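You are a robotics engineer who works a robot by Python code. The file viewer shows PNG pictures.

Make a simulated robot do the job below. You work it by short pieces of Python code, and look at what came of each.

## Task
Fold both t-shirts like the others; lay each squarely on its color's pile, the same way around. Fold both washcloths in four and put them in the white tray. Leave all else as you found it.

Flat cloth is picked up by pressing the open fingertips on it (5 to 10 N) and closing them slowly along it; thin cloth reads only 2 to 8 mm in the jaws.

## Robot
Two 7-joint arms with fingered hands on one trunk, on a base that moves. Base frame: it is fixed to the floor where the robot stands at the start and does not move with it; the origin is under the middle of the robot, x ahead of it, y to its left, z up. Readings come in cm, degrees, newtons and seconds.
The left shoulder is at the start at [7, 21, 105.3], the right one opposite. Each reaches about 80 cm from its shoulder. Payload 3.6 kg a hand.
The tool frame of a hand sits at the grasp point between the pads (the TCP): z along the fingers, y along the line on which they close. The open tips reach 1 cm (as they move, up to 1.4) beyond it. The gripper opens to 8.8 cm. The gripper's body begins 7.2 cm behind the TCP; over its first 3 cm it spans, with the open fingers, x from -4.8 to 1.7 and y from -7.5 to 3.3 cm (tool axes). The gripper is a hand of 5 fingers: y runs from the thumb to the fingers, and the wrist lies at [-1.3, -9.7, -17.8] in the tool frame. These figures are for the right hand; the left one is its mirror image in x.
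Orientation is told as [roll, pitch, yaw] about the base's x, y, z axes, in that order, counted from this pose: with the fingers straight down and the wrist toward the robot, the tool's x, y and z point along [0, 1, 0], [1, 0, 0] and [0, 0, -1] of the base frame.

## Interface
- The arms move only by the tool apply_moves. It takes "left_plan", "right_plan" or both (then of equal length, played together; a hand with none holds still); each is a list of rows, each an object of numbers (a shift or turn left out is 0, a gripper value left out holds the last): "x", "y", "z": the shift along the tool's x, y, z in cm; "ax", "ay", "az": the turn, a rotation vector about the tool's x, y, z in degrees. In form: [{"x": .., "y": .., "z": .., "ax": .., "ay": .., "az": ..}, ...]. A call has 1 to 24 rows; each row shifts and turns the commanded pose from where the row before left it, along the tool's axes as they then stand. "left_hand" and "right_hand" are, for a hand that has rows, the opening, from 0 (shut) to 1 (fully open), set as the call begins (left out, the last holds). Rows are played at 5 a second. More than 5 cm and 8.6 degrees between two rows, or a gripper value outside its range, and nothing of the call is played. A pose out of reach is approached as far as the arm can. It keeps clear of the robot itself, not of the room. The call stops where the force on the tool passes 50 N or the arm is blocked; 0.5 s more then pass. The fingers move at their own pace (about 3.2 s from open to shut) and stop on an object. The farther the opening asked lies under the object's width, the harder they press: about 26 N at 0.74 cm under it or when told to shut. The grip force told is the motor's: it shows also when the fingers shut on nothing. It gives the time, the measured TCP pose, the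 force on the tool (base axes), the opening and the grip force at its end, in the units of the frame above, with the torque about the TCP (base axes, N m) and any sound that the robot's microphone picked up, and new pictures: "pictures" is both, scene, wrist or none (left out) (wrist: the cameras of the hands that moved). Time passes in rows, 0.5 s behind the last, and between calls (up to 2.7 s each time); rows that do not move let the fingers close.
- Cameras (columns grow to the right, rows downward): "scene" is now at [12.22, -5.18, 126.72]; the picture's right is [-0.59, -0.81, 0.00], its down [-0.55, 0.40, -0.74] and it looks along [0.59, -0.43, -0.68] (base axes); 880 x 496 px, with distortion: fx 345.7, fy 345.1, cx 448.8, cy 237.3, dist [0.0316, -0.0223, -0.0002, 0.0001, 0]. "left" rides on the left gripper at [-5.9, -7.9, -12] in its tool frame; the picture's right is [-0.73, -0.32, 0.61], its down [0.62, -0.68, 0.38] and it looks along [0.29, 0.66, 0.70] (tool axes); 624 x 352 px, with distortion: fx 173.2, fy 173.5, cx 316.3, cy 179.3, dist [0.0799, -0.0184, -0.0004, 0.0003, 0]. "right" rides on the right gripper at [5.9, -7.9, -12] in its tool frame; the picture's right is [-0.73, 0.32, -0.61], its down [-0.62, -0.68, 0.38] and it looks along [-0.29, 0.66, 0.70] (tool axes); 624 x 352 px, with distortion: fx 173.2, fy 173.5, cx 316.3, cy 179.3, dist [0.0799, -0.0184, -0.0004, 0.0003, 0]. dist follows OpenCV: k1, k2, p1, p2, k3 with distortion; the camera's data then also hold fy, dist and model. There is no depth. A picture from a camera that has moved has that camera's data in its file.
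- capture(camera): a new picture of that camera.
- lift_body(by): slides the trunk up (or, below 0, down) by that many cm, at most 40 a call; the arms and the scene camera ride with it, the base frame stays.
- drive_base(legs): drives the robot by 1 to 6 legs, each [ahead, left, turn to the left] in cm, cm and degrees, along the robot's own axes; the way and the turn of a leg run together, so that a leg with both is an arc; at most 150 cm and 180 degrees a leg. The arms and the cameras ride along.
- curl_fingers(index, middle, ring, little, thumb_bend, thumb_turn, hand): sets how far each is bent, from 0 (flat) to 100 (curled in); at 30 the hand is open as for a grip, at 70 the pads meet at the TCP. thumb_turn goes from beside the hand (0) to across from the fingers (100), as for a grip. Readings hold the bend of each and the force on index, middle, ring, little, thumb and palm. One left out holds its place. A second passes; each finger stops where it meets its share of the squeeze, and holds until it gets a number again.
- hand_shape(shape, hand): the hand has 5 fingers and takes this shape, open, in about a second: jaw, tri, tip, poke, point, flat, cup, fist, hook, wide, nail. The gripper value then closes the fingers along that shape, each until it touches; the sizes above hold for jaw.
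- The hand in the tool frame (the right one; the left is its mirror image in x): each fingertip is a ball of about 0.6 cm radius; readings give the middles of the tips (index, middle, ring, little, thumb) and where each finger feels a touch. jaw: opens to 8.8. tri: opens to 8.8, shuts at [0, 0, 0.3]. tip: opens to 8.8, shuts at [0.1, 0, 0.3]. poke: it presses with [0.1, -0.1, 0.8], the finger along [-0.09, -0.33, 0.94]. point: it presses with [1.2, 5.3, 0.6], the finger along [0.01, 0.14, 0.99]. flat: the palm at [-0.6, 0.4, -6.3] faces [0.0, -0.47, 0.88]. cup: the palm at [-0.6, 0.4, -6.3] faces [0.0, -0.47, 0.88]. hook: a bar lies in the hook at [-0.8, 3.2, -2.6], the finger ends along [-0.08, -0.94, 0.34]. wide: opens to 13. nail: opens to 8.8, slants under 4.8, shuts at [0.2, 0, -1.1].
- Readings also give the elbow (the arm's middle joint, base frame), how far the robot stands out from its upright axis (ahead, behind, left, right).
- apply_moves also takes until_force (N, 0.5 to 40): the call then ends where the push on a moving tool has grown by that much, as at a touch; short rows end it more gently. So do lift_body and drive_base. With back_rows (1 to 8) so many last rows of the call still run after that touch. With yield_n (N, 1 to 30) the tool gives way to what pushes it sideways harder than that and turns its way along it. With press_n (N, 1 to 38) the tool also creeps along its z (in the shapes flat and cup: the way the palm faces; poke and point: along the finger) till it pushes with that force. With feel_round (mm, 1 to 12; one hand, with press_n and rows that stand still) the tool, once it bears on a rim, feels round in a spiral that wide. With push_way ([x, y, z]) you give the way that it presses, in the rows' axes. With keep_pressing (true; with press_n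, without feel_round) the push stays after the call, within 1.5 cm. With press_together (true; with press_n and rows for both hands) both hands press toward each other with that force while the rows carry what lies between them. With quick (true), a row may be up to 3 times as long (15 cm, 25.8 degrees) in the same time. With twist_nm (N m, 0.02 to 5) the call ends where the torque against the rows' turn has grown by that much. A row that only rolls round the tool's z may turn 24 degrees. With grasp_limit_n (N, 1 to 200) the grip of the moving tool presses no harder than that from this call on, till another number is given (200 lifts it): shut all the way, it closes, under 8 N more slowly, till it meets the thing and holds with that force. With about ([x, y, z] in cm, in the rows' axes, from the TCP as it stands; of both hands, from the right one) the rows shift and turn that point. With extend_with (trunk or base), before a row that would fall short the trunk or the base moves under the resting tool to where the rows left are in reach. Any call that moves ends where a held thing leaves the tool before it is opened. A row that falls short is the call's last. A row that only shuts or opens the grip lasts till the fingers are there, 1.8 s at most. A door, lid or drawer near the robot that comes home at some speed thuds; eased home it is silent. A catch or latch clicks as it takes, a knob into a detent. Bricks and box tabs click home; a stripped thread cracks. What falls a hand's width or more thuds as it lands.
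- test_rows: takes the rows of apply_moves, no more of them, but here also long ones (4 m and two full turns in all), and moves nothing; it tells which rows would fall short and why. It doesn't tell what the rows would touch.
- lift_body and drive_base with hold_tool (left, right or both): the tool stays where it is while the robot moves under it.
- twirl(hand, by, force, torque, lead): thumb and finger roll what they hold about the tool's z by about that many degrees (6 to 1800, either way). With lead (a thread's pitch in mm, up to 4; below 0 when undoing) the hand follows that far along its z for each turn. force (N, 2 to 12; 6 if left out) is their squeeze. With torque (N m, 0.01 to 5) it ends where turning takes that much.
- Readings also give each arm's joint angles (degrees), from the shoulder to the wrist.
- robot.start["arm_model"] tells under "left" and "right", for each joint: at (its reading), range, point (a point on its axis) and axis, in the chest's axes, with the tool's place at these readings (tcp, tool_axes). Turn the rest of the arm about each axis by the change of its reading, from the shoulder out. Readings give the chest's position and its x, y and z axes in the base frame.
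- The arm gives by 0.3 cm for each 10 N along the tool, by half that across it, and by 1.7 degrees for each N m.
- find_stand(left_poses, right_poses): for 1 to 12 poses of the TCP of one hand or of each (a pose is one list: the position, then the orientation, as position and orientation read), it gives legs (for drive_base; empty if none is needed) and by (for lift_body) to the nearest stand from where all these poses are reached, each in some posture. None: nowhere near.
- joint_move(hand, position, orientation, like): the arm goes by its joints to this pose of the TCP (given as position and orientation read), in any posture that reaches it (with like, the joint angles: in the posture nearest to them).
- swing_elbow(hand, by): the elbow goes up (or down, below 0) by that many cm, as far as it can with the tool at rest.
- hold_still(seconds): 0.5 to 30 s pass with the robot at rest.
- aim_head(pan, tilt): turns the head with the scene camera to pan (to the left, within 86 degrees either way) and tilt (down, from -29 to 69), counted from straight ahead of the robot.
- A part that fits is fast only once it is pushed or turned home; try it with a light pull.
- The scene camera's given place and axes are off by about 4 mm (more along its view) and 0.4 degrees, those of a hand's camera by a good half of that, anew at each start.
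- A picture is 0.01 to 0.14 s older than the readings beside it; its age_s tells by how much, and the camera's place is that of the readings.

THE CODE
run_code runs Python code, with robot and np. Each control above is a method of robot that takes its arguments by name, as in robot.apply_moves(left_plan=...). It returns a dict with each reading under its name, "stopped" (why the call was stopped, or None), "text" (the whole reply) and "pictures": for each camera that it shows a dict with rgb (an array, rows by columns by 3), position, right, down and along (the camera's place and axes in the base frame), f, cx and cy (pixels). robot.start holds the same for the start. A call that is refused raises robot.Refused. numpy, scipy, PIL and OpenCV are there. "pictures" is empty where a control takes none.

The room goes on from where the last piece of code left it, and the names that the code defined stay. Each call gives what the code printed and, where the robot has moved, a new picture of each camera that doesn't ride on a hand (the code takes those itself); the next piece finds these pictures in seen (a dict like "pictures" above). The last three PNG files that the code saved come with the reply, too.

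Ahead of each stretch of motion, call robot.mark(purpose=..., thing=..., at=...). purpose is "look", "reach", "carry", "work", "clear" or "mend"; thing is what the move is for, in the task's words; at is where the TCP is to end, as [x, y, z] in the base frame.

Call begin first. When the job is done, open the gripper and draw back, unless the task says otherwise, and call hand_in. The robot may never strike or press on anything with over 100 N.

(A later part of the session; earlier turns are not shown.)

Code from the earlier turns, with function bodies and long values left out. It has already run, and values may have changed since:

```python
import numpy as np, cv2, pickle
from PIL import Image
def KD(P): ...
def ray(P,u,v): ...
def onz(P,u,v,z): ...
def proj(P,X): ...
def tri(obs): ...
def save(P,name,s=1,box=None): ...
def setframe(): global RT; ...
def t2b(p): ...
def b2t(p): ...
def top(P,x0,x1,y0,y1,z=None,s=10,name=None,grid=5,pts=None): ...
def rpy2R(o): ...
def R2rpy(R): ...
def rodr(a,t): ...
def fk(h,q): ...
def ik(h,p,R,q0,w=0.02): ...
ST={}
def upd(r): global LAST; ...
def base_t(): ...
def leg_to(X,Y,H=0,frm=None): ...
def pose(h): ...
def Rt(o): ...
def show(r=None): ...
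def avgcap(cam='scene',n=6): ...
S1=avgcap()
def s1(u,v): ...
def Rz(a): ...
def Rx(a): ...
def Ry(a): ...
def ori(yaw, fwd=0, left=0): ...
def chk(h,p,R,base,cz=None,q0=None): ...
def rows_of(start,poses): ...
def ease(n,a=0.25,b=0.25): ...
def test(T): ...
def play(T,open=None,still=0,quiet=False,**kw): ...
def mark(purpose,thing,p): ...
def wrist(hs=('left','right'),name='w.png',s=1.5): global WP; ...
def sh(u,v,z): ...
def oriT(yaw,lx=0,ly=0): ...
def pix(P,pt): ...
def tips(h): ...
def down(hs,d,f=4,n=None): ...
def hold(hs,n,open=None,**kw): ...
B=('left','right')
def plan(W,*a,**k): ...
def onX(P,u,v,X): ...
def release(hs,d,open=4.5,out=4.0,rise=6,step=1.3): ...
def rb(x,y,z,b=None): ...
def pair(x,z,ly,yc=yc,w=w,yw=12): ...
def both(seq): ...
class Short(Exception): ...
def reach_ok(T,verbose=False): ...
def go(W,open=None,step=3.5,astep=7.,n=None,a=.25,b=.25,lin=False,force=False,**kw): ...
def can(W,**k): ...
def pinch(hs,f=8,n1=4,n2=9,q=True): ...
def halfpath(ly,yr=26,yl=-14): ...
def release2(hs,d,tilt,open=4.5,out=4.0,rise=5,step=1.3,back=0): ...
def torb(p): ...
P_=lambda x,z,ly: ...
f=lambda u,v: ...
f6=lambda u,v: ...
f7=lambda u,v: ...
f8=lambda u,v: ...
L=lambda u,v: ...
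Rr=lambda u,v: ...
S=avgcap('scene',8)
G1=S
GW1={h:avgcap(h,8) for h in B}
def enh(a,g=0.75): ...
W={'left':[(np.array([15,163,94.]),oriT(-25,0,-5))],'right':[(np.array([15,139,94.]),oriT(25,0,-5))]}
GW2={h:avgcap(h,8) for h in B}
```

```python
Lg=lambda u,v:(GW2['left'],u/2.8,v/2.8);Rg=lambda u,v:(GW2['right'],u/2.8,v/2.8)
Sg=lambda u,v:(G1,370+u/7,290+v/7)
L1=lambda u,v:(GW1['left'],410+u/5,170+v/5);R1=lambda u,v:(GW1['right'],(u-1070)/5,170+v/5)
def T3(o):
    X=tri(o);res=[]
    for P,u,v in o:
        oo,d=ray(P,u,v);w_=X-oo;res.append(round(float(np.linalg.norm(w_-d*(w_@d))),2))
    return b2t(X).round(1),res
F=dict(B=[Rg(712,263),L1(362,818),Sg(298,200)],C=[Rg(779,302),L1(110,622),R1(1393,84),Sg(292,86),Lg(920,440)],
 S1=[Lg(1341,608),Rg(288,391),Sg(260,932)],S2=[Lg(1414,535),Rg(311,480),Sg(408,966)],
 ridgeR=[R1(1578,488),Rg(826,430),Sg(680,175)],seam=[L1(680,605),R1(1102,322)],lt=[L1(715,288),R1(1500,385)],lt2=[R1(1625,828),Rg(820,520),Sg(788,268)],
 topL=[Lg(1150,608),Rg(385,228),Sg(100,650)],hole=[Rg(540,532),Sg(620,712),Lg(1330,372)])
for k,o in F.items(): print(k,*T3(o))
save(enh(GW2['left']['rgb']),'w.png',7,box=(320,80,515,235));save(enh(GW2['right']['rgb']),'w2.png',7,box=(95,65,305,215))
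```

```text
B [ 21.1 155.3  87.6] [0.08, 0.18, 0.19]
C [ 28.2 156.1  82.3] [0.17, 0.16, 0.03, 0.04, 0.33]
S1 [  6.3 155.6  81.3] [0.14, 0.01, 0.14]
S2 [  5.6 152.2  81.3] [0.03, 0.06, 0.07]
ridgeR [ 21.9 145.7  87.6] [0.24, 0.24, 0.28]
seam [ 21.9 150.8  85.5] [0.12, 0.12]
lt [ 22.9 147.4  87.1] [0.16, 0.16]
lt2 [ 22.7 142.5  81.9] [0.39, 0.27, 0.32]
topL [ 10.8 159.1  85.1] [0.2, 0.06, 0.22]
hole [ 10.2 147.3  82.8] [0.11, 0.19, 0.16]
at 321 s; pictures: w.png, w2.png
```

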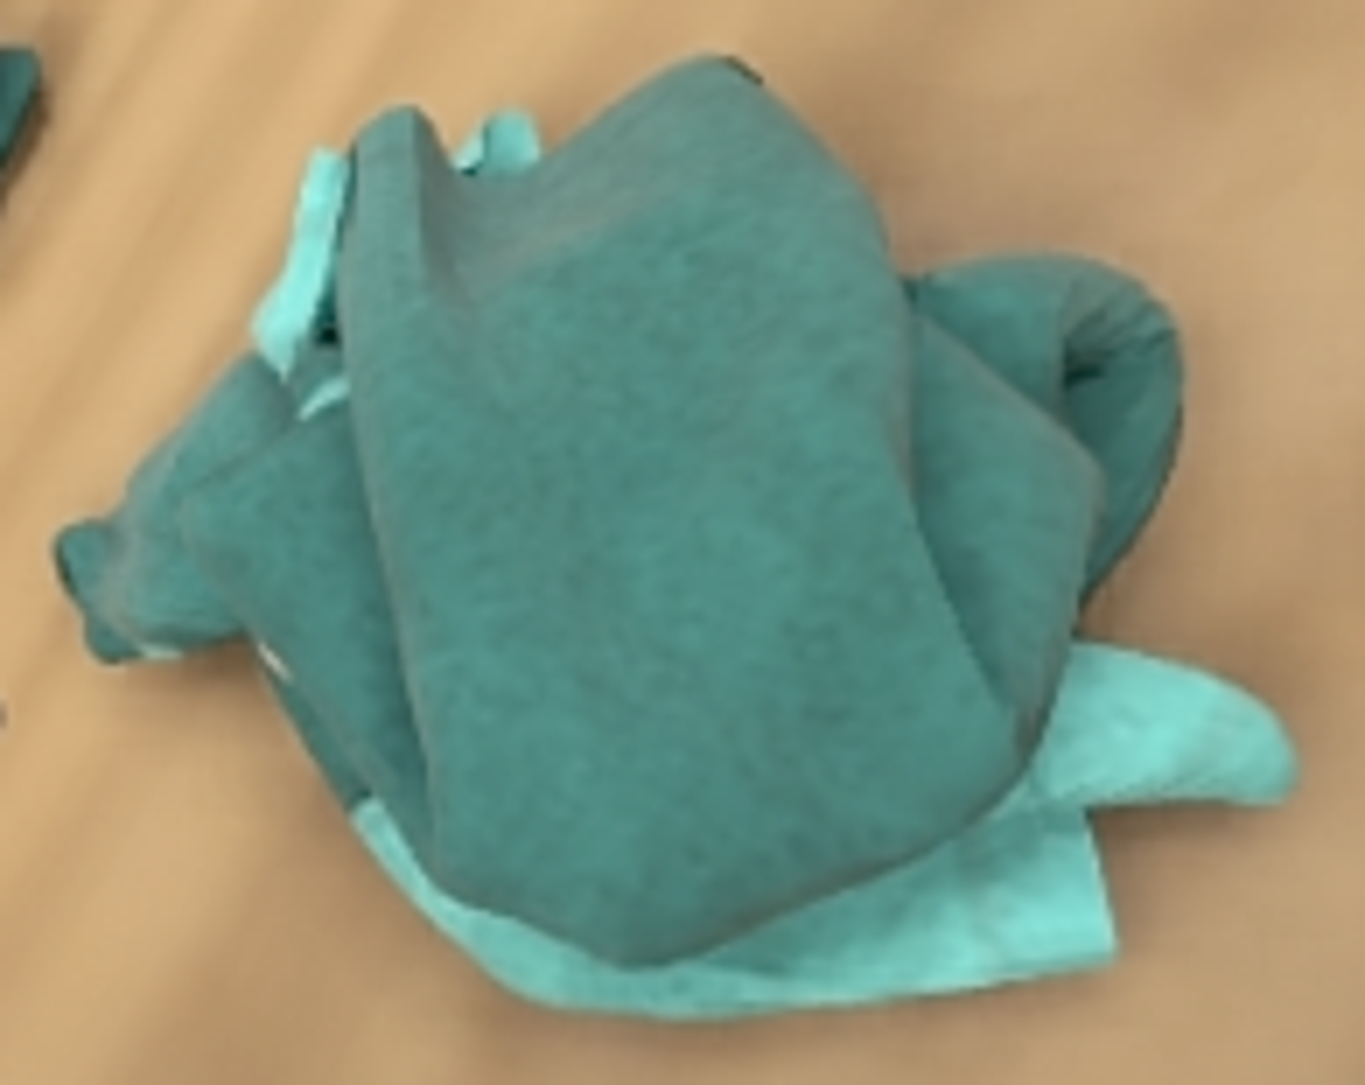

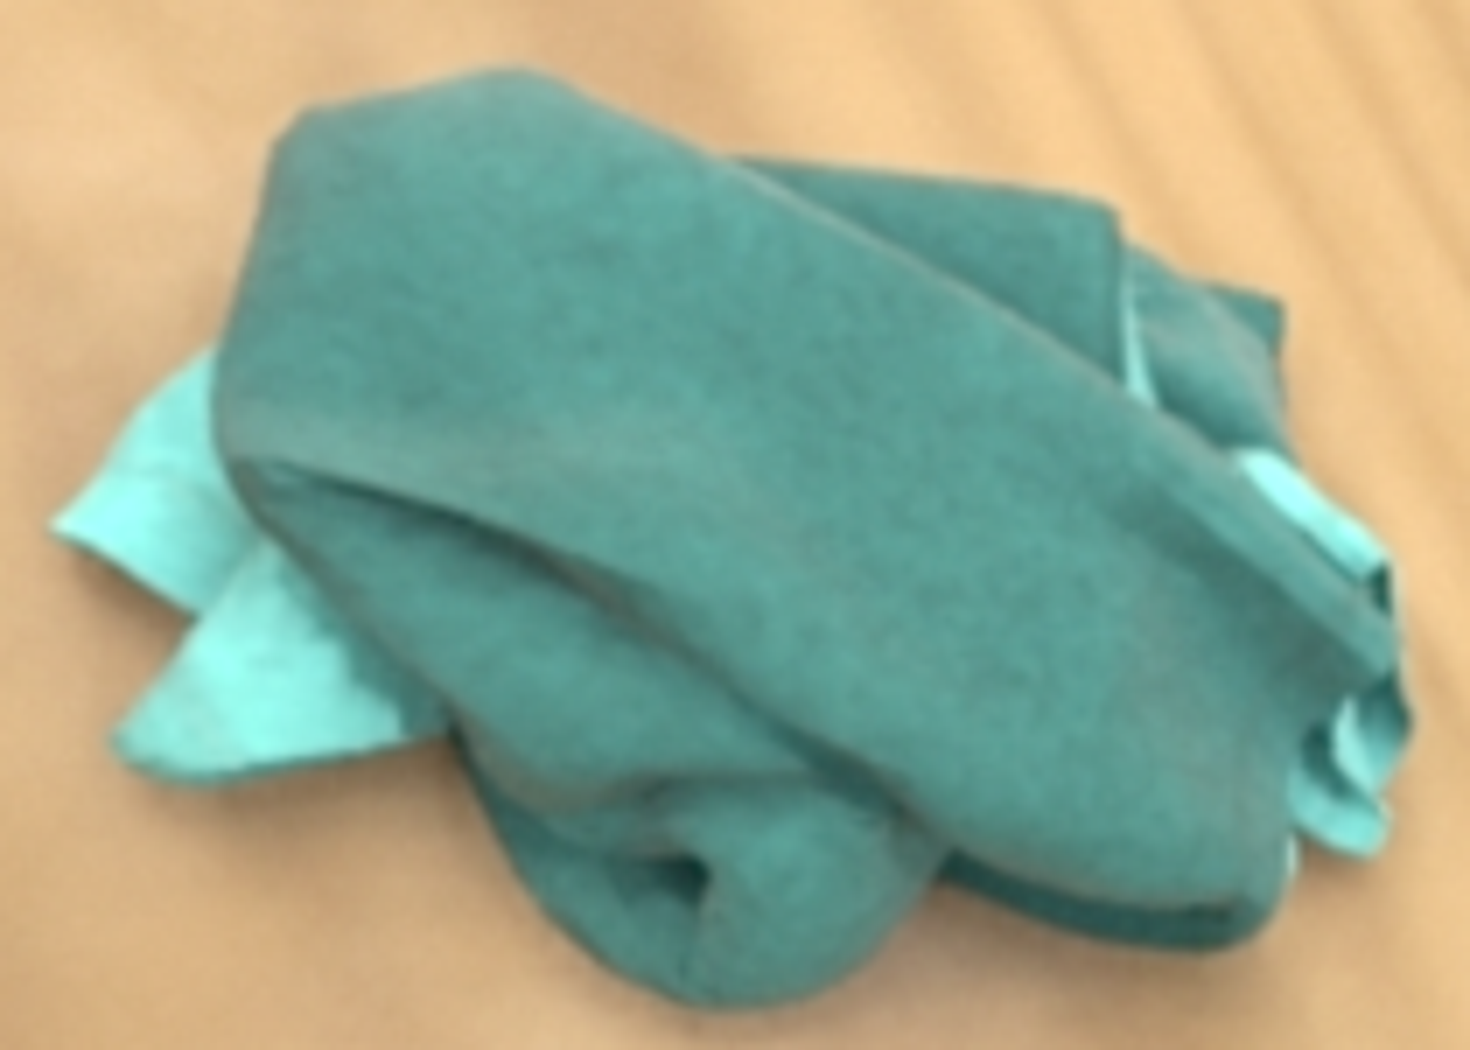

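```python
R2=lambda u,v:(GW2['right'],95+u/7,65+v/7);L2=lambda u,v:(GW2['left'],320+u/7,80+v/7)
F=dict(outer=[R1(1700,620),R2(1410,715)],apex=[R1(1448,760),R2(1338,735)],tip=[R1(1625,828),R2(1388,822),L2(512,112)],notch=[R1(1505,610),R2(1345,700)],
 lobe=[R2(1285,900),L2(720,57),Sg(820,385)],seamS=[L2(362,808)],s2seam=[R2(400,725)],lobe2=[L2(545,158),Sg(745,312),R2(1295,770)])
for k,o in F.items():
    if len(o)>1: print(k,*T3(o))
    else: print(k,b2t(onz(*o[0],81.5)).round(1))
a=enh(top(GW1['right'],14,32,137,153,z=83,s=40));b_=enh(top(GW2['right'],14,32,137,153,z=83,s=40));c=enh(top(S1,14,32,136,152,z=83,s=40))
save(np.concatenate([a,b_,c],1),'t.png')
top(GW2['left'],0,18,143,165,z=81.3,s=40,name='t2.png',grid=2);pass
```

```text
outer [ 25.1 144.6  82.3] [0.15, 0.15]
apex [ 21.6 144.6  84.1] [0.16, 0.16]
tip [ 22.8 142.7  82.1] [0.14, 0.23, 0.36]
notch [ 23.  145.7  83.4] [0.22, 0.22]
lobe [ 18.4 142.1  83.3] [0.52, 0.35, 0.17]
seamS [ 17.1 158.8  81.5]
s2seam [  8.3 151.3  81.5]
lobe2 [ 20.6 144.3  83. ] [0.22, 0.48, 0.45]
at 321 s; pictures: t.png, t2.png
```

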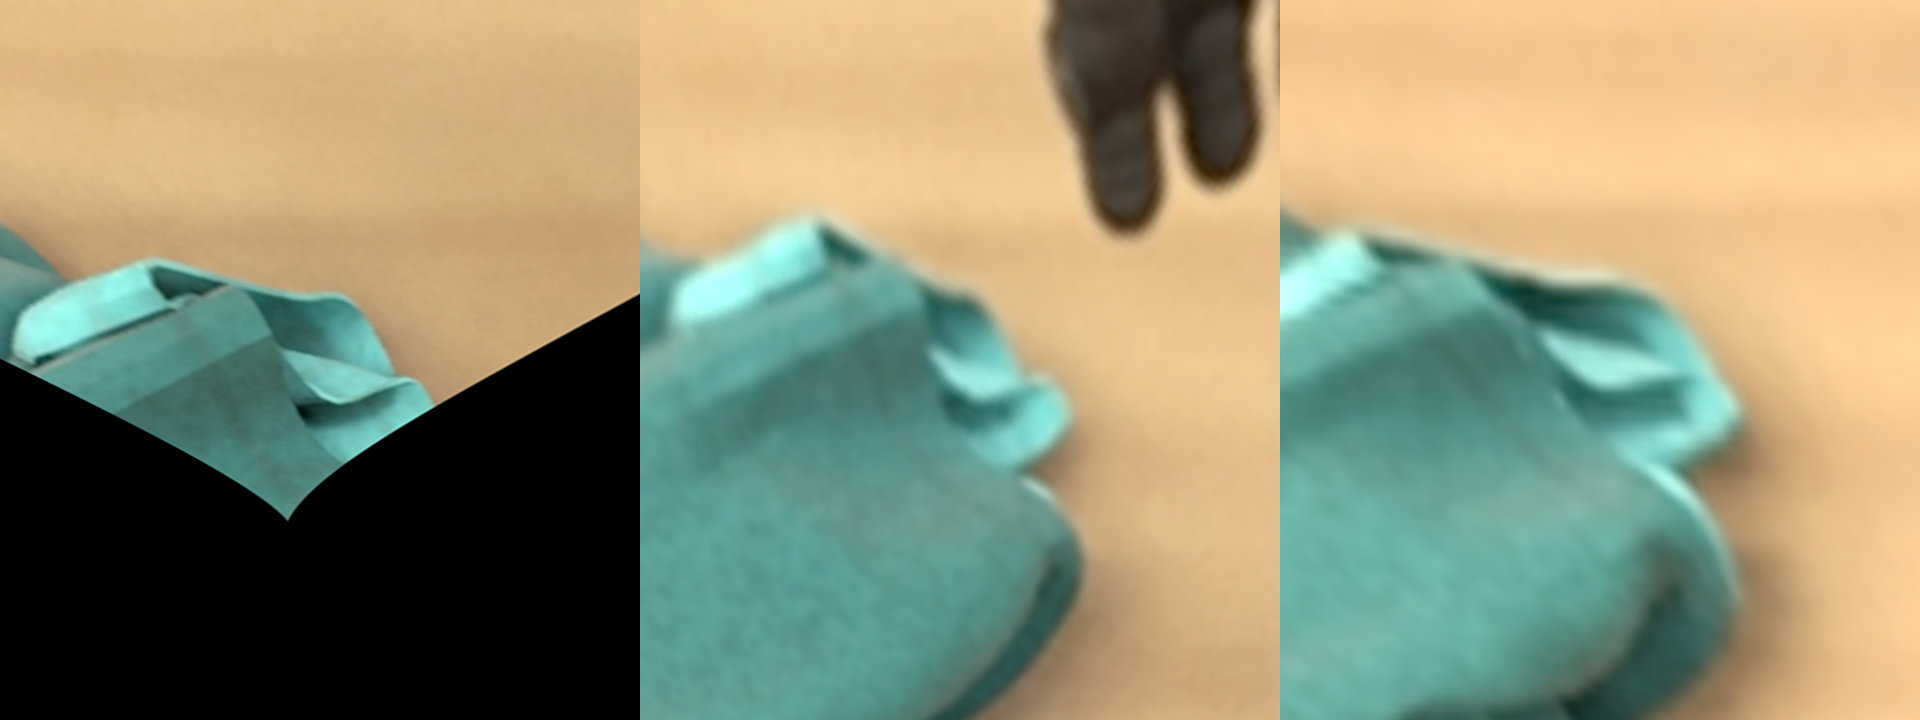

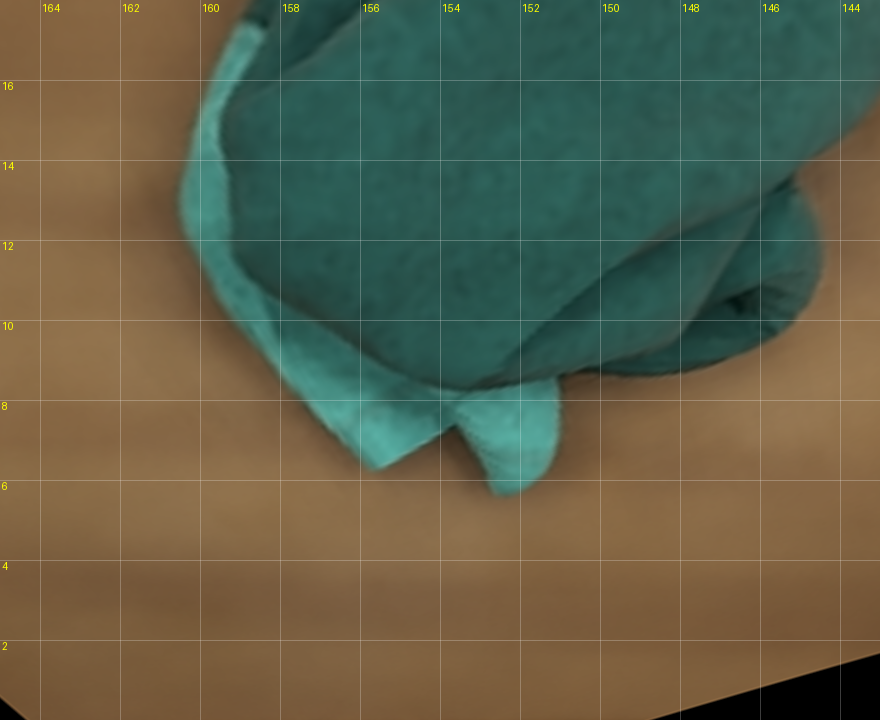

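```python
b=base_t()
print(chk('left',[7.4,154.5,81.3],oriT(-90),b),chk('right',[17.5,143.5,82],oriT(80,0,40),b),chk('right',[17,136,86],oriT(80,0,40),b))
W={'left':[(np.array([9,160,90.]),oriT(-80,0,10))],'right':[(np.array([17.5,135.5,86.5]),oriT(80,0,40))]}
mark('reach','green t-shirt',[17.5,143.5,82])
go(W,open={'left':7,'right':6})
GW3={h:avgcap(h,8) for h in B}
save(enh(GW3['left']['rgb']),'w.png',2.8);save(enh(GW3['right']['rgb']),'w2.png',2.8)
```

```text
(0.0, [52, 49, -86, 122, 67, -47, -20]) (0.0, [18, 38, -40, 93, 118, -48, -86]) (0.0, [17, 50, -37, 97, 130, -52, -89])
t 325.0 stopped None base [-26.1 149.6  -1. ] chest z 118.21
  left [  9.05 159.97  89.95] [ -0.4 -10.  -79.7] F [0.6 0.4 0.5] open 6.88 gf 0.1 ff [0.0, 0.0, 0.0, 0.1, 0.0, 0.0] q [62, 68, -87, 132, 84, -35, -23]
  right [ 17.43 135.48  86.44] [  0.2 -40.1  79.8] F [1.6 0.3 1.8] open 5.96 gf 0.0 ff [0.0, 0.0, 0.0, 0.0, 0.0, 0.1] q [76, 59, -118, 97, 14, 41, 45]
   ["left joints allow a turn about the tool's z of: [230.0, -30.0]", "right joints allow a turn about the tool's z of: [40.0, -250.0]"]
at 325 s; pictures: scene, w.png, w2.png
```

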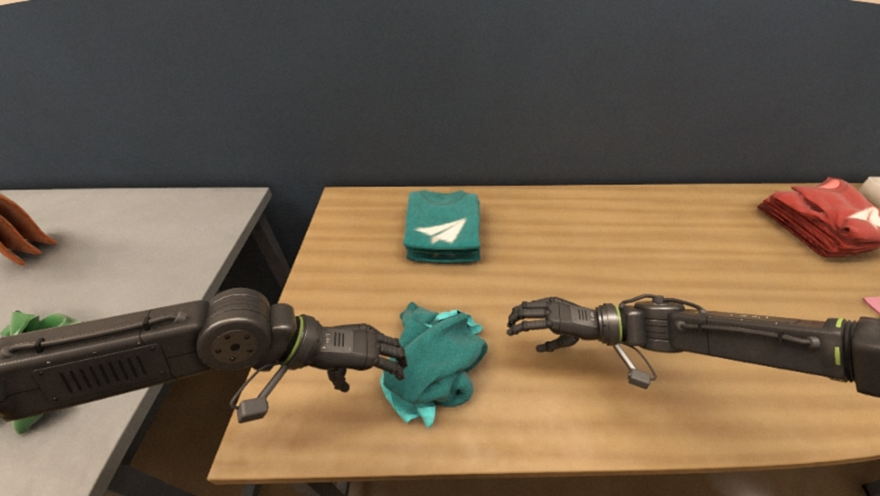

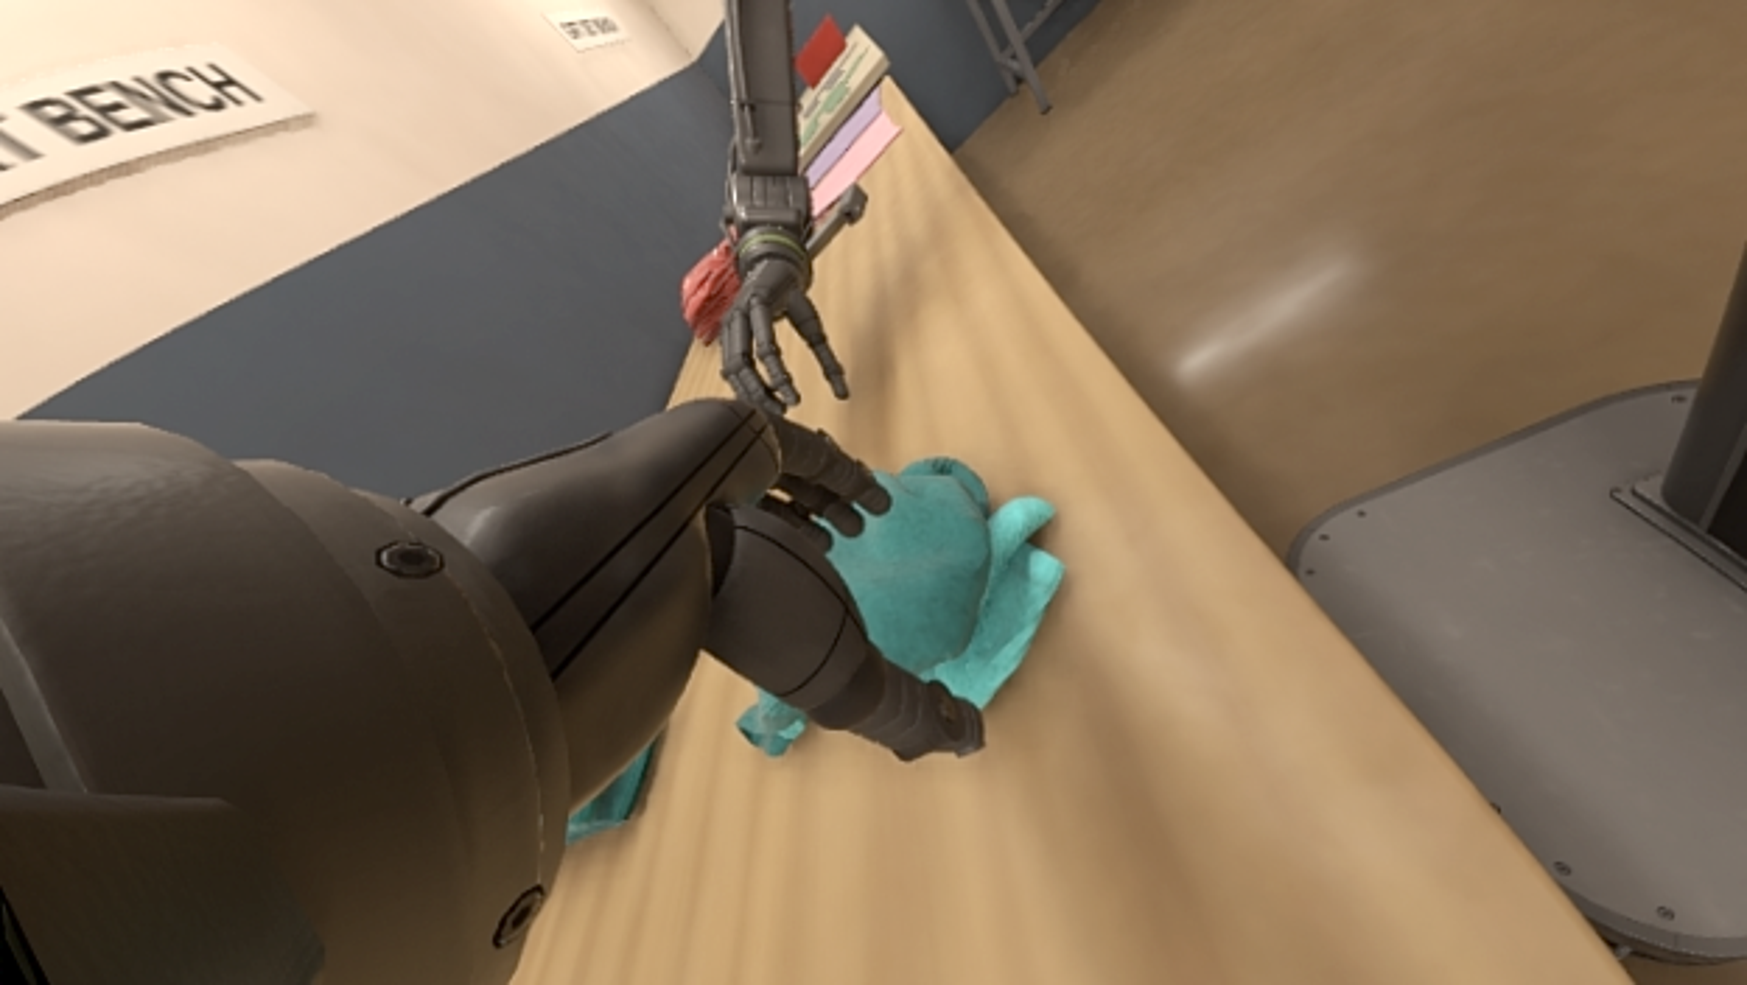

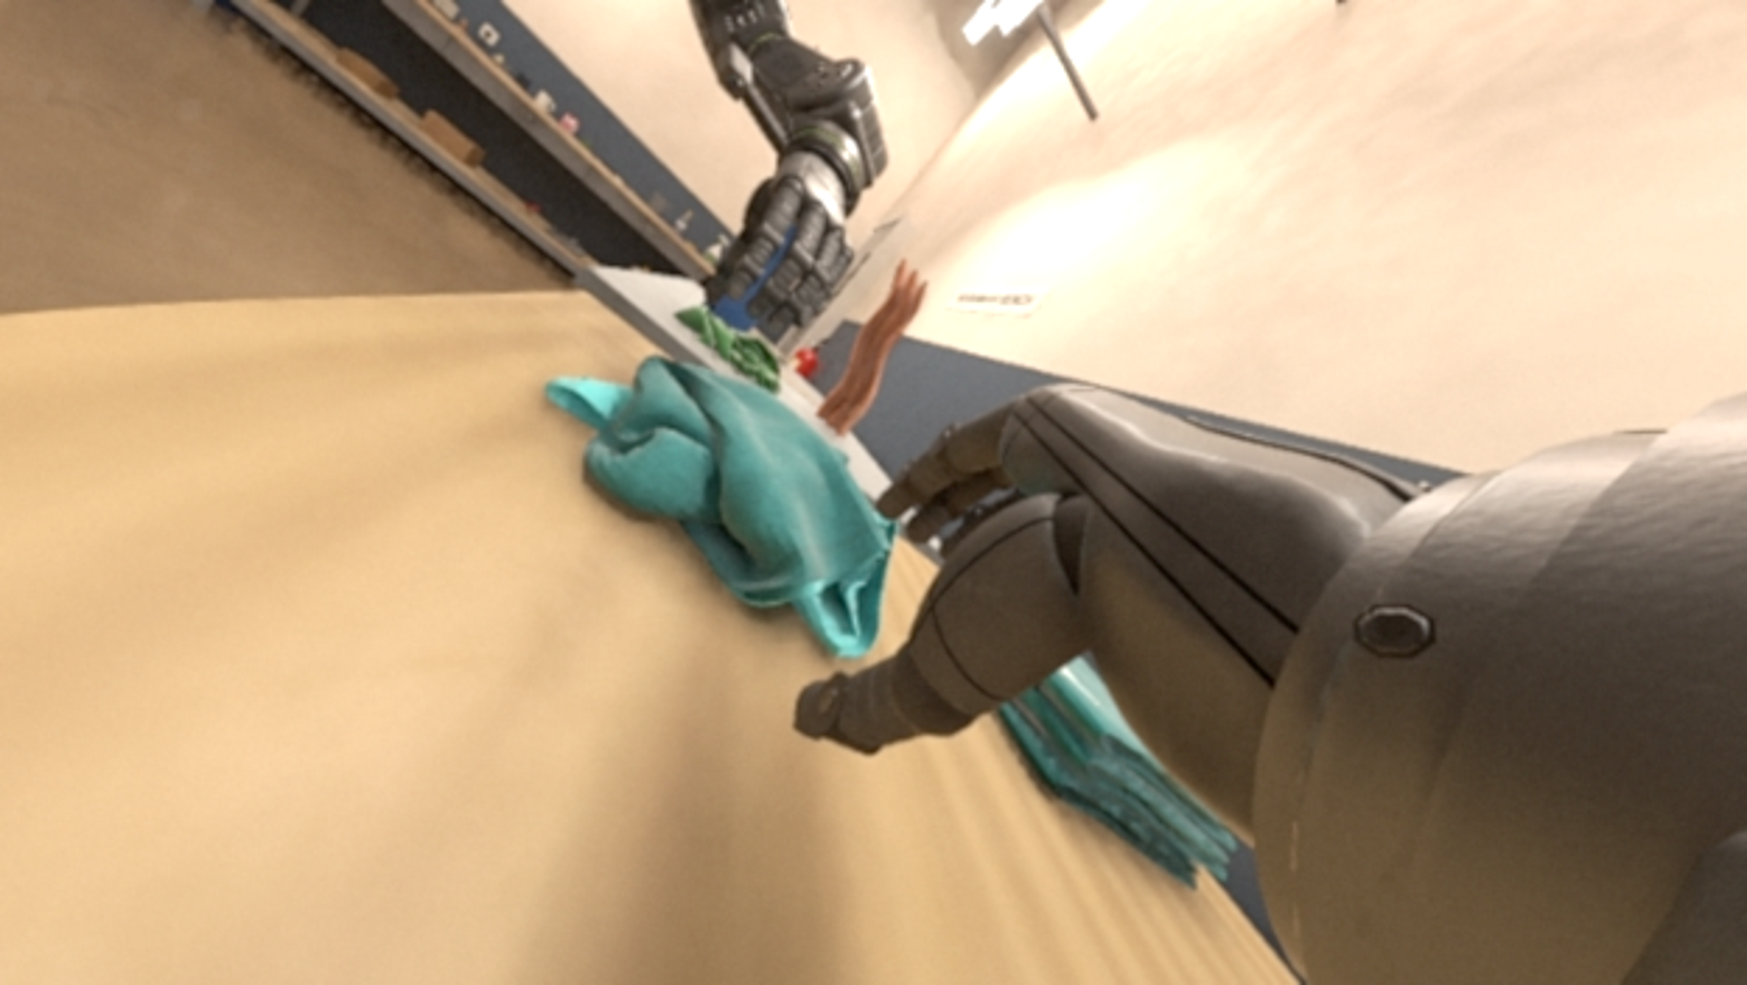

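```python
P=avgcap('right',24);GW3['right']=P
a=P['rgb'][115:250,185:335]
im=Image.fromarray(enh(a,0.85)).resize((150*9,135*9),Image.LANCZOS).rotate(35,resample=Image.BICUBIC);im.save('w.png')
```

```text
at 325 s; pictures: w.png
```

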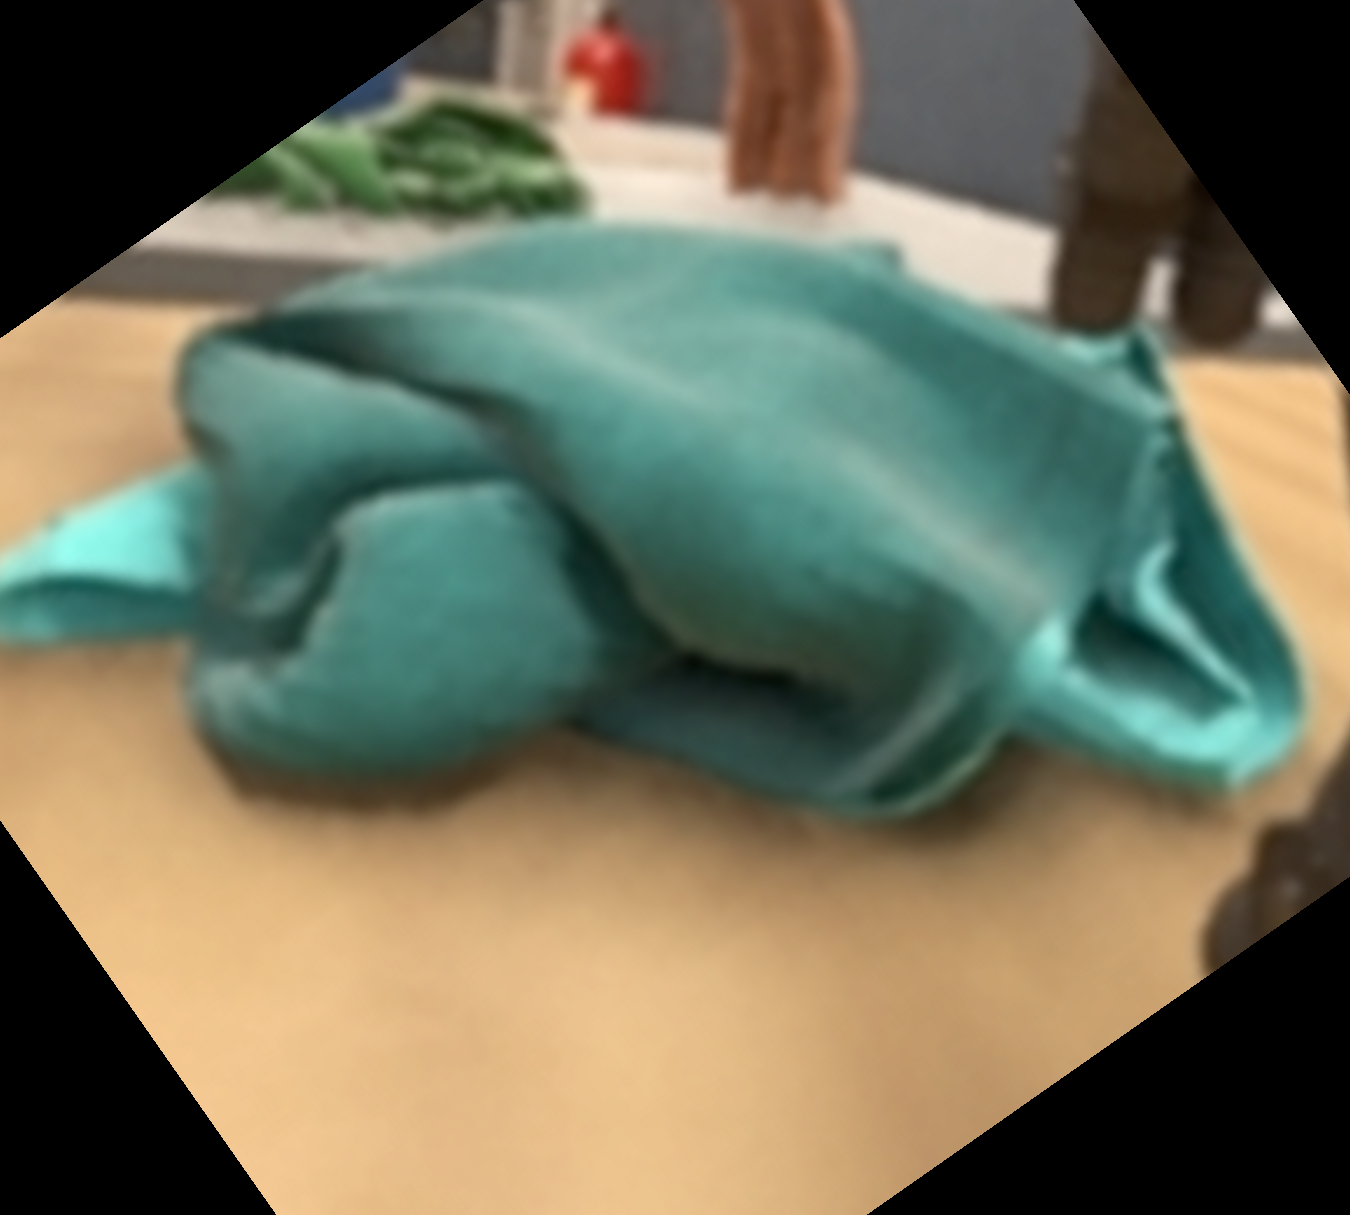

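```python
def unrot(u,v,ang=35,W_=1350,H_=1215):
    a=np.radians(ang);x,y=u-W_/2,v-H_/2
    xs=np.cos(a)*x-np.sin(a)*y;ys=np.sin(a)*x+np.cos(a)*y
    return 185+(xs+W_/2)/9,115+(ys+H_/2)/9
for k,(u,v),o2 in [('A',(865,812),R2(1215,950)),('tip',(1232,782),R2(1370,855)),('upper',(900,690),R2(1200,905))]:
    print(k,T3([(GW3['right'],*unrot(u,v)),o2]),b2t(onz(GW3['right'],*unrot(u,v),81)).round(1))
```

```text
A (array([ 17.4, 142.1,  81. ]), [0.65, 0.65]) [ 16.6 141.7  81. ]
tip (array([ 22.9, 142.2,  80.7]), [0.1, 0.1]) [ 22.4 141.6  81. ]
upper (array([ 17.6, 143. ,  82.2]), [0.17, 0.17]) [ 18.6 145.7  81. ]
at 325 s; pictures: none, as the robot has not moved
```

```python
RL=oriT(-100,8,0);RR=oriT(85,0,8)
W={'left':[(np.array([7.2,155.5,87.]),oriT(-97,7,2)),(np.array([7.0,154.6,84.]),RL),(np.array([7.3,154.6,81.9]),RL)],
   'right':[(np.array([17,141.5,87.2]),oriT(84,0,18)),(np.array([17,142.6,85.]),RR),(np.array([17,142.6,82.1]),RR)]}
go(W,open={'left':7,'right':5.2},step=2,astep=6)
pinch(B,9)
wrist()
```

```text
t 327.5 stopped None base [-26.1 149.6  -1. ] chest z 118.19
  left [  7.37 154.6   81.93] [  8.3   0.3 -99.9] F [-0.8 -0.   0.8] open 6.88 gf 0.1 ff [0.0, 0.0, 0.0, 0.1, 0.0, 0.1] q [60, 50, -95, 125, 65, -42, -26]
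  right [ 16.96 142.62  82.1 ] [ 0.  -7.9 85. ] F [0.6 0.2 0.8] open 5.18 gf 0.1 ff [0.0, 0.0, 0.0, 0.0, 0.0, 0.0] q [99, 32, -142, 104, 3, 11, 71]
   ["left joints allow a turn about the tool's z of: [230.0, -80.0]", "right joints allow a turn about the tool's z of: [160.0, -280.0]"]
t 336.9 stopped None base [-26.1 149.6  -1. ] chest z 118.19
  left [  7.53 154.48  81.13] [   8.4    0.  -100. ] F [ 1.3 -1.4  9.3] open 0.0 gf 25.8 ff [0.0, 0.0, 0.0, 0.1, 0.0, 0.0] q [59, 49, -96, 124, 65, -41, -28]
  right [ 17.08 142.77  81.48] [-0.2 -8.2 85. ] F [ 1.5 -0.8  9. ] open 0.0 gf 25.9 ff [0.0, 0.0, 0.0, 0.0, 0.0, 0.0] q [97, 32, -141, 103, 3, 11, 70]
   ["left joints allow a turn about the tool's z of: [220.0, -80.0]", "right joints allow a turn about the tool's z of: [160.0, -280.0]"]
   left tips [[-0.59, 0.23, 0.44], [1.12, 0.18, 0.53], [2.31, -0.18, -0.07], [3.58, 3.16, -0.98], [-0.06, 0.68, 0.13]]
   right tips [[0.75, 1.34, 0.38], [-0.98, 0.8, 0.2], [-2.41, 0.52, 0.02], [-3.56, 3.25, -1.04], [0.17, 0.27, 0.05]]
at 337 s; pictures: scene, w.png
```

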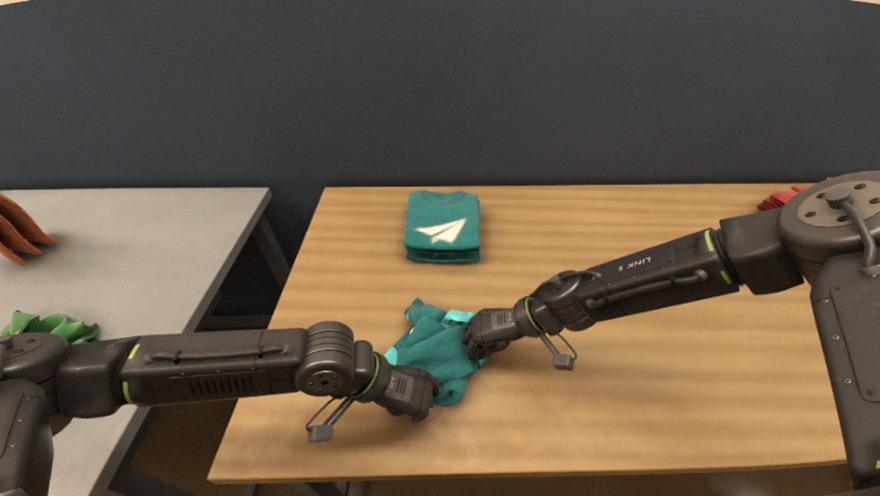

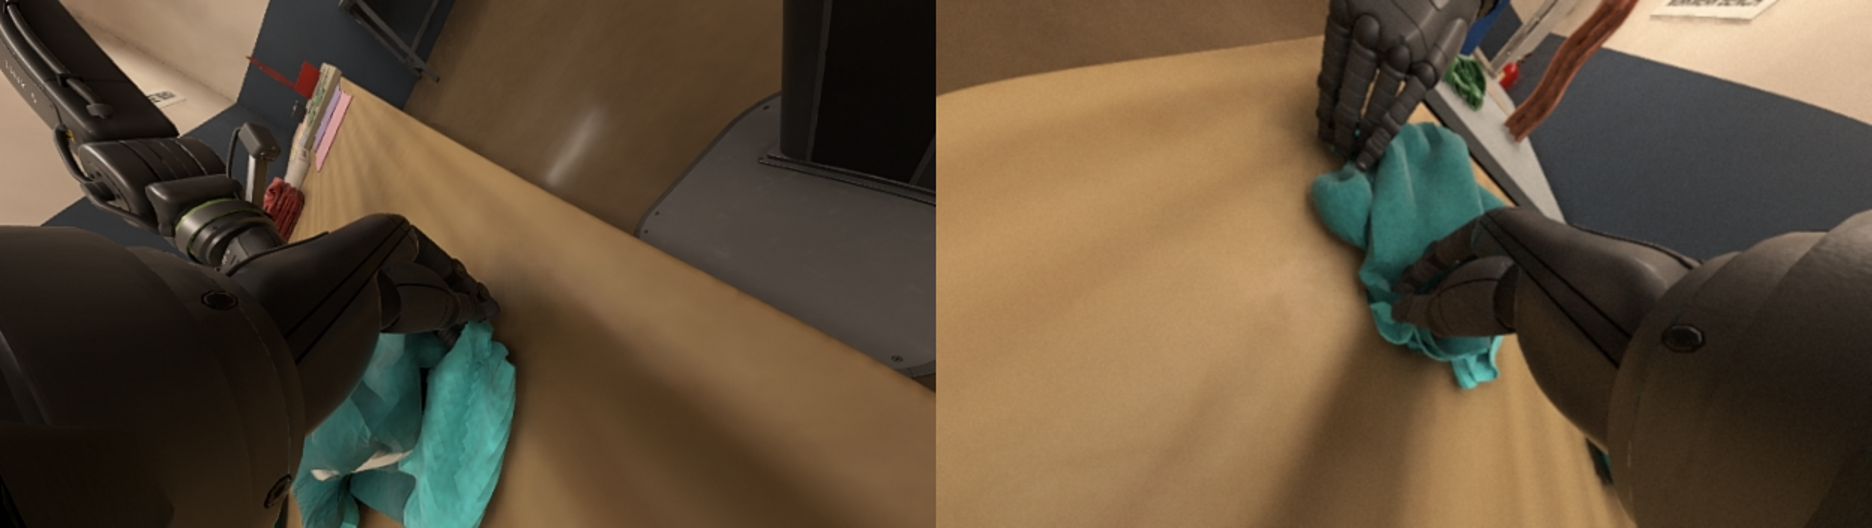

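```python
mark('work','green t-shirt',[26,138,118])
W={'left':[(np.array([10,156,90.]),oriT(-88,5,5)),(np.array([20,159,104.]),oriT(-62,0,20)),(np.array([26,160.5,118.]),oriT(-45,0,35))],
   'right':[(np.array([18,141.5,90.]),oriT(78,0,10)),(np.array([23,139,104.]),oriT(60,0,22)),(np.array([26,137.5,118.]),oriT(45,0,35))]}
go(W,step=3)
S=avgcap('scene',4);save(S,'s.png',2.5,box=(240,80,660,496));wrist()
```

```text
t 340.9 stopped None base [-26.1 149.6  -1. ] chest z 118.09
  left [ 26.02 160.49 117.63] [  0.  -34.9 -45. ] F [-0.9 -0.1  0.2] open 0.0 gf 11.7 ff [0.0, 0.0, 0.0, 0.1, 0.1, 0.0] q [85, 64, -67, 122, 75, -38, 23]
  right [ 26.18 137.66 117.55] [ -0.1 -34.7  45.2] F [2.4 0.9 0.7] open 0.0 gf 25.8 ff [0.0, 0.0, 0.1, 0.0, 0.1, 0.0] q [150, 51, -146, 120, 25, -1, 93]
   ["left joints allow a turn about the tool's z of: [120.0, -180.0]", "right joints allow a turn about the tool's z of: [190.0, -120.0]"]
at 341 s; pictures: scene, s.png, w.png
```

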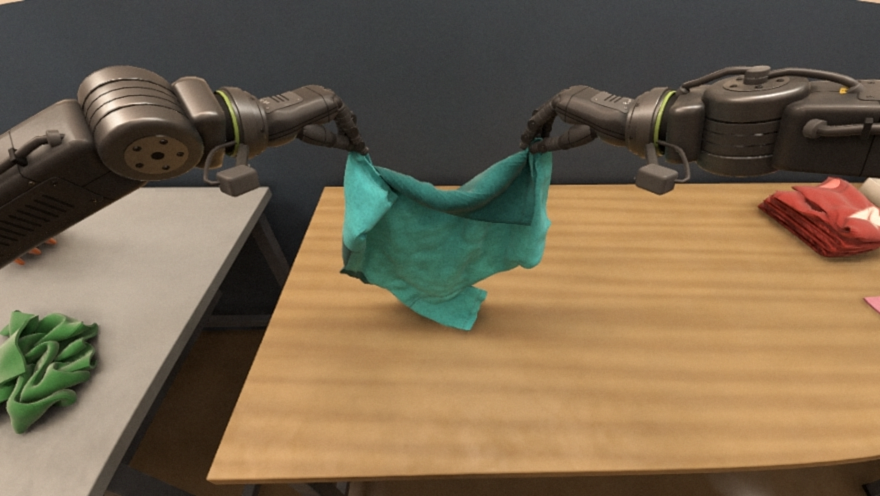

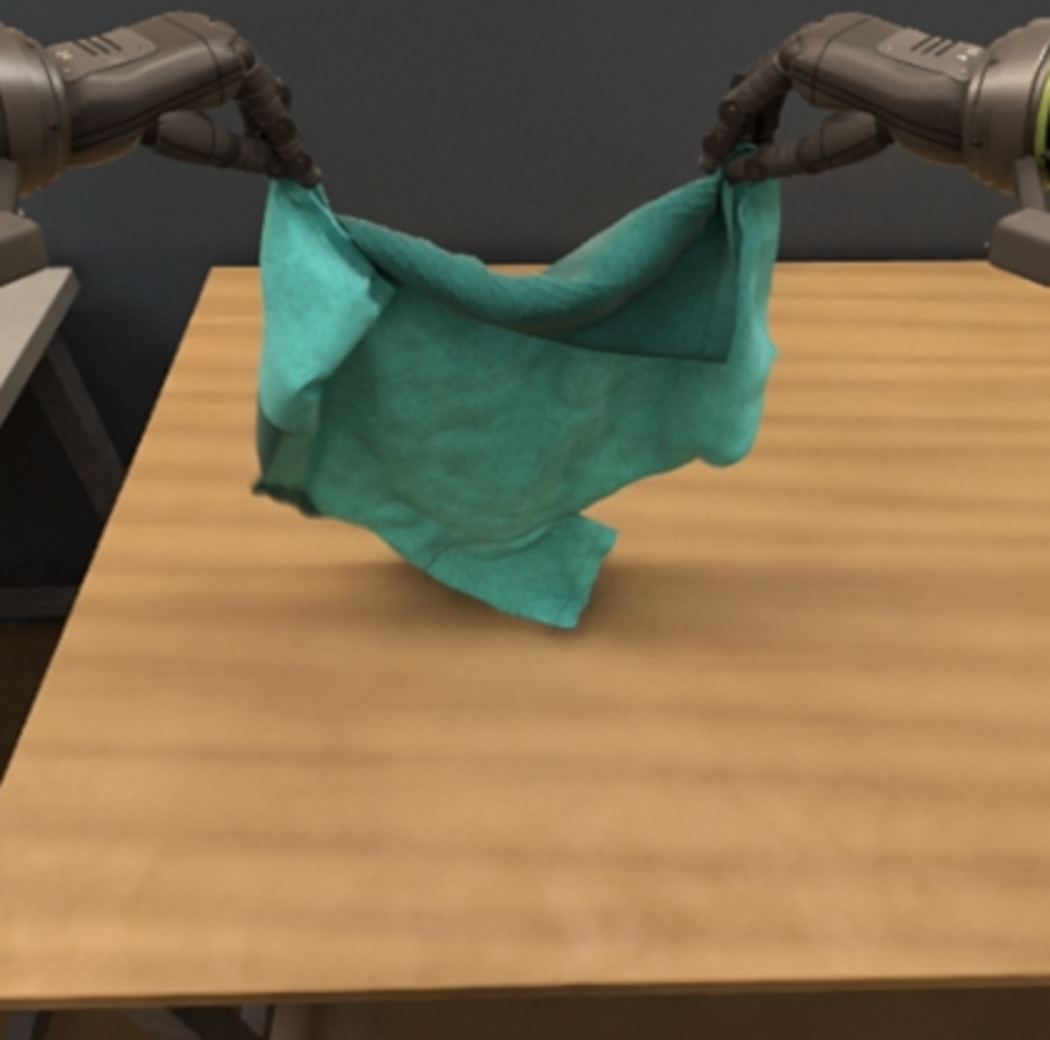

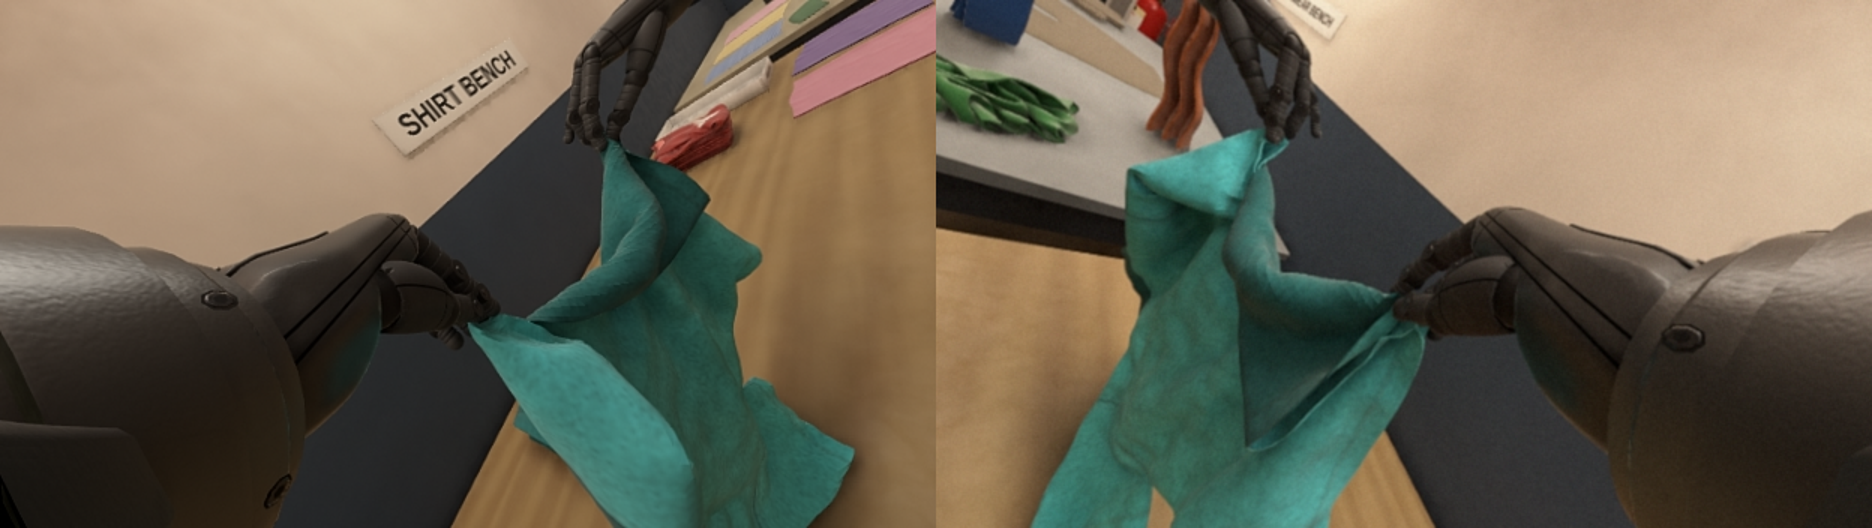

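```python
upd(robot.hold_still(seconds=0.5)) if False else None
b=base_t()
for x,z,ly in [(42,128,50),(46,128,45),(46,128,60),(50,129,45),(50,129,60),(70,104,45),(74,100,45),(70,83,30),(74,83,30),(76,83,30),(74,83,45)]:
    L,R_=pair(x,z,ly,yc=0,w=13.5,yw=40)
    print(x,z,ly,chk('left',L[0],L[1],b,q0=np.array(ST['left_joint angles'])),chk('right',R_[0],R_[1],b,q0=np.array(ST['right_joint angles'])))
print([j['range'] for j in robot.start['arm_model']['right']['joints']] if 'joints' in robot.start['arm_model']['right'] else robot.start['arm_model']['right'])
Sx=lambda u,v:(S,240+u/2.5,80+v/2.5)
Lw=lambda u,v:(WP['left'],u/1.5,v/1.5);Rw=lambda u,v:(WP['right'],(u-936)/1.5,v/1.5)
for k,o in dict(corner=[Sx(726,362),Lw(710,200),Rw(1248,450)],sag=[Sx(525,278),Lw(600,266),Rw(1282,275)],tip=[Sx(575,628),Lw(853,448)],low=[Sx(617,533),Lw(757,379)],hem2=[Sx(740,462),Lw(761,258)]).items(): print(k,*T3(o))
```

```text
42 128 50 (0.0, [88, 78, -52, 140, 69, -37, 46]) (0.0, [91, 79, -55, 140, 69, -36, 46])
46 128 45 (0.0, [95, 72, -60, 131, 75, -41, 37]) (0.0, [116, 74, -84, 131, 76, -34, 39])
46 128 60 (0.0, [70, 74, -44, 137, 47, -28, 54]) (0.0, [85, 78, -61, 137, 42, -24, 62])
50 129 45 (0.0, [95, 66, -62, 122, 77, -40, 30]) (0.0, [99, 67, -66, 122, 78, -38, 31])
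50 129 60 (0.0, [74, 68, -47, 128, 53, -27, 45]) (0.0, [93, 73, -69, 128, 45, -21, 57])
70 104 45 (0.0, [57, 38, -50, 78, 94, -22, -33]) (0.0, [81, 45, -91, 78, 1, 6, 83])
74 100 45 (0.0, [79, 35, -95, 59, 19, 16, 66]) (0.0, [72, 35, -80, 59, -14, 16, 89])
70 83 30 (0.0, [70, 29, -103, 50, 19, 16, 64]) (0.0, [60, 29, -81, 50, -27, 16, 94])
74 83 30 (0.1, [67, 10, -106, 12, 11, 35, 77]) (0.1, [65, 10, -87, 12, -10, 35, 81])
76 83 30 (1.8, [69, 8, -124, 11, 31, 34, 75]) (1.8, [68, 9, -106, 11, 10, 34, 78])
74 83 45 (0.8, [61, 11, -89, 11, 20, 42, 55]) (0.9, [59, 11, -70, 11, 0, 42, 58])
{'at': [141.73, 86.91, -126.08, 135.88, 74.85, -74.72, 50.68], 'range': [[-66.0, 170.0], [-23.0, 147.0], [-147.0, 147.0], [2.0, 144.0], [-164.0, 164.0], [-81.0, 81.0], [-172.0, 172.0]], 'point': [[6.79, -14.16, 0.04], [6.79, -20.95, 0.04], [7.1, -30.14, 0.44], [10.61, -51.45, 2.16], [18.7, -46.42, 4.28], [31.49, -31.62, 7.4], [34.81, -31.63, 3.01]], 'axis': [[0.0, -1.0, 0.0008], [0.7863, -0.0005, -0.6178], [0.0333, -0.9985, 0.0431], [-0.2723, 0.0325, 0.9617], [0.6456, 0.7473, 0.1576], [0.6175, -0.6321, 0.468], [0.6036, -0.0006, -0.7973]], 'slides': [False, False, False, False, False, False, False], 'tcp': [41.21, -30.38, -10.37], 'tool_axes': [[-0.0011, 1.0, -0.0016], [1.0, 0.0011, 0.0022], [0.0022, -0.0016, -1.0]]}
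corner [ 23.  137.4 107.5] [0.21, 0.17, 0.12]
sag [ 27.1 148.6 110.6] [0.41, 0.49, 0.08]
tip [ 22.4 144.7  81.2] [0.26, 0.26]
low [ 27.5 141.5  86. ] [0.12, 0.12]
hem2 [ 23.4 135.2  98.3] [0.16, 0.16]
at 341 s; pictures: none, as the robot has not moved
```

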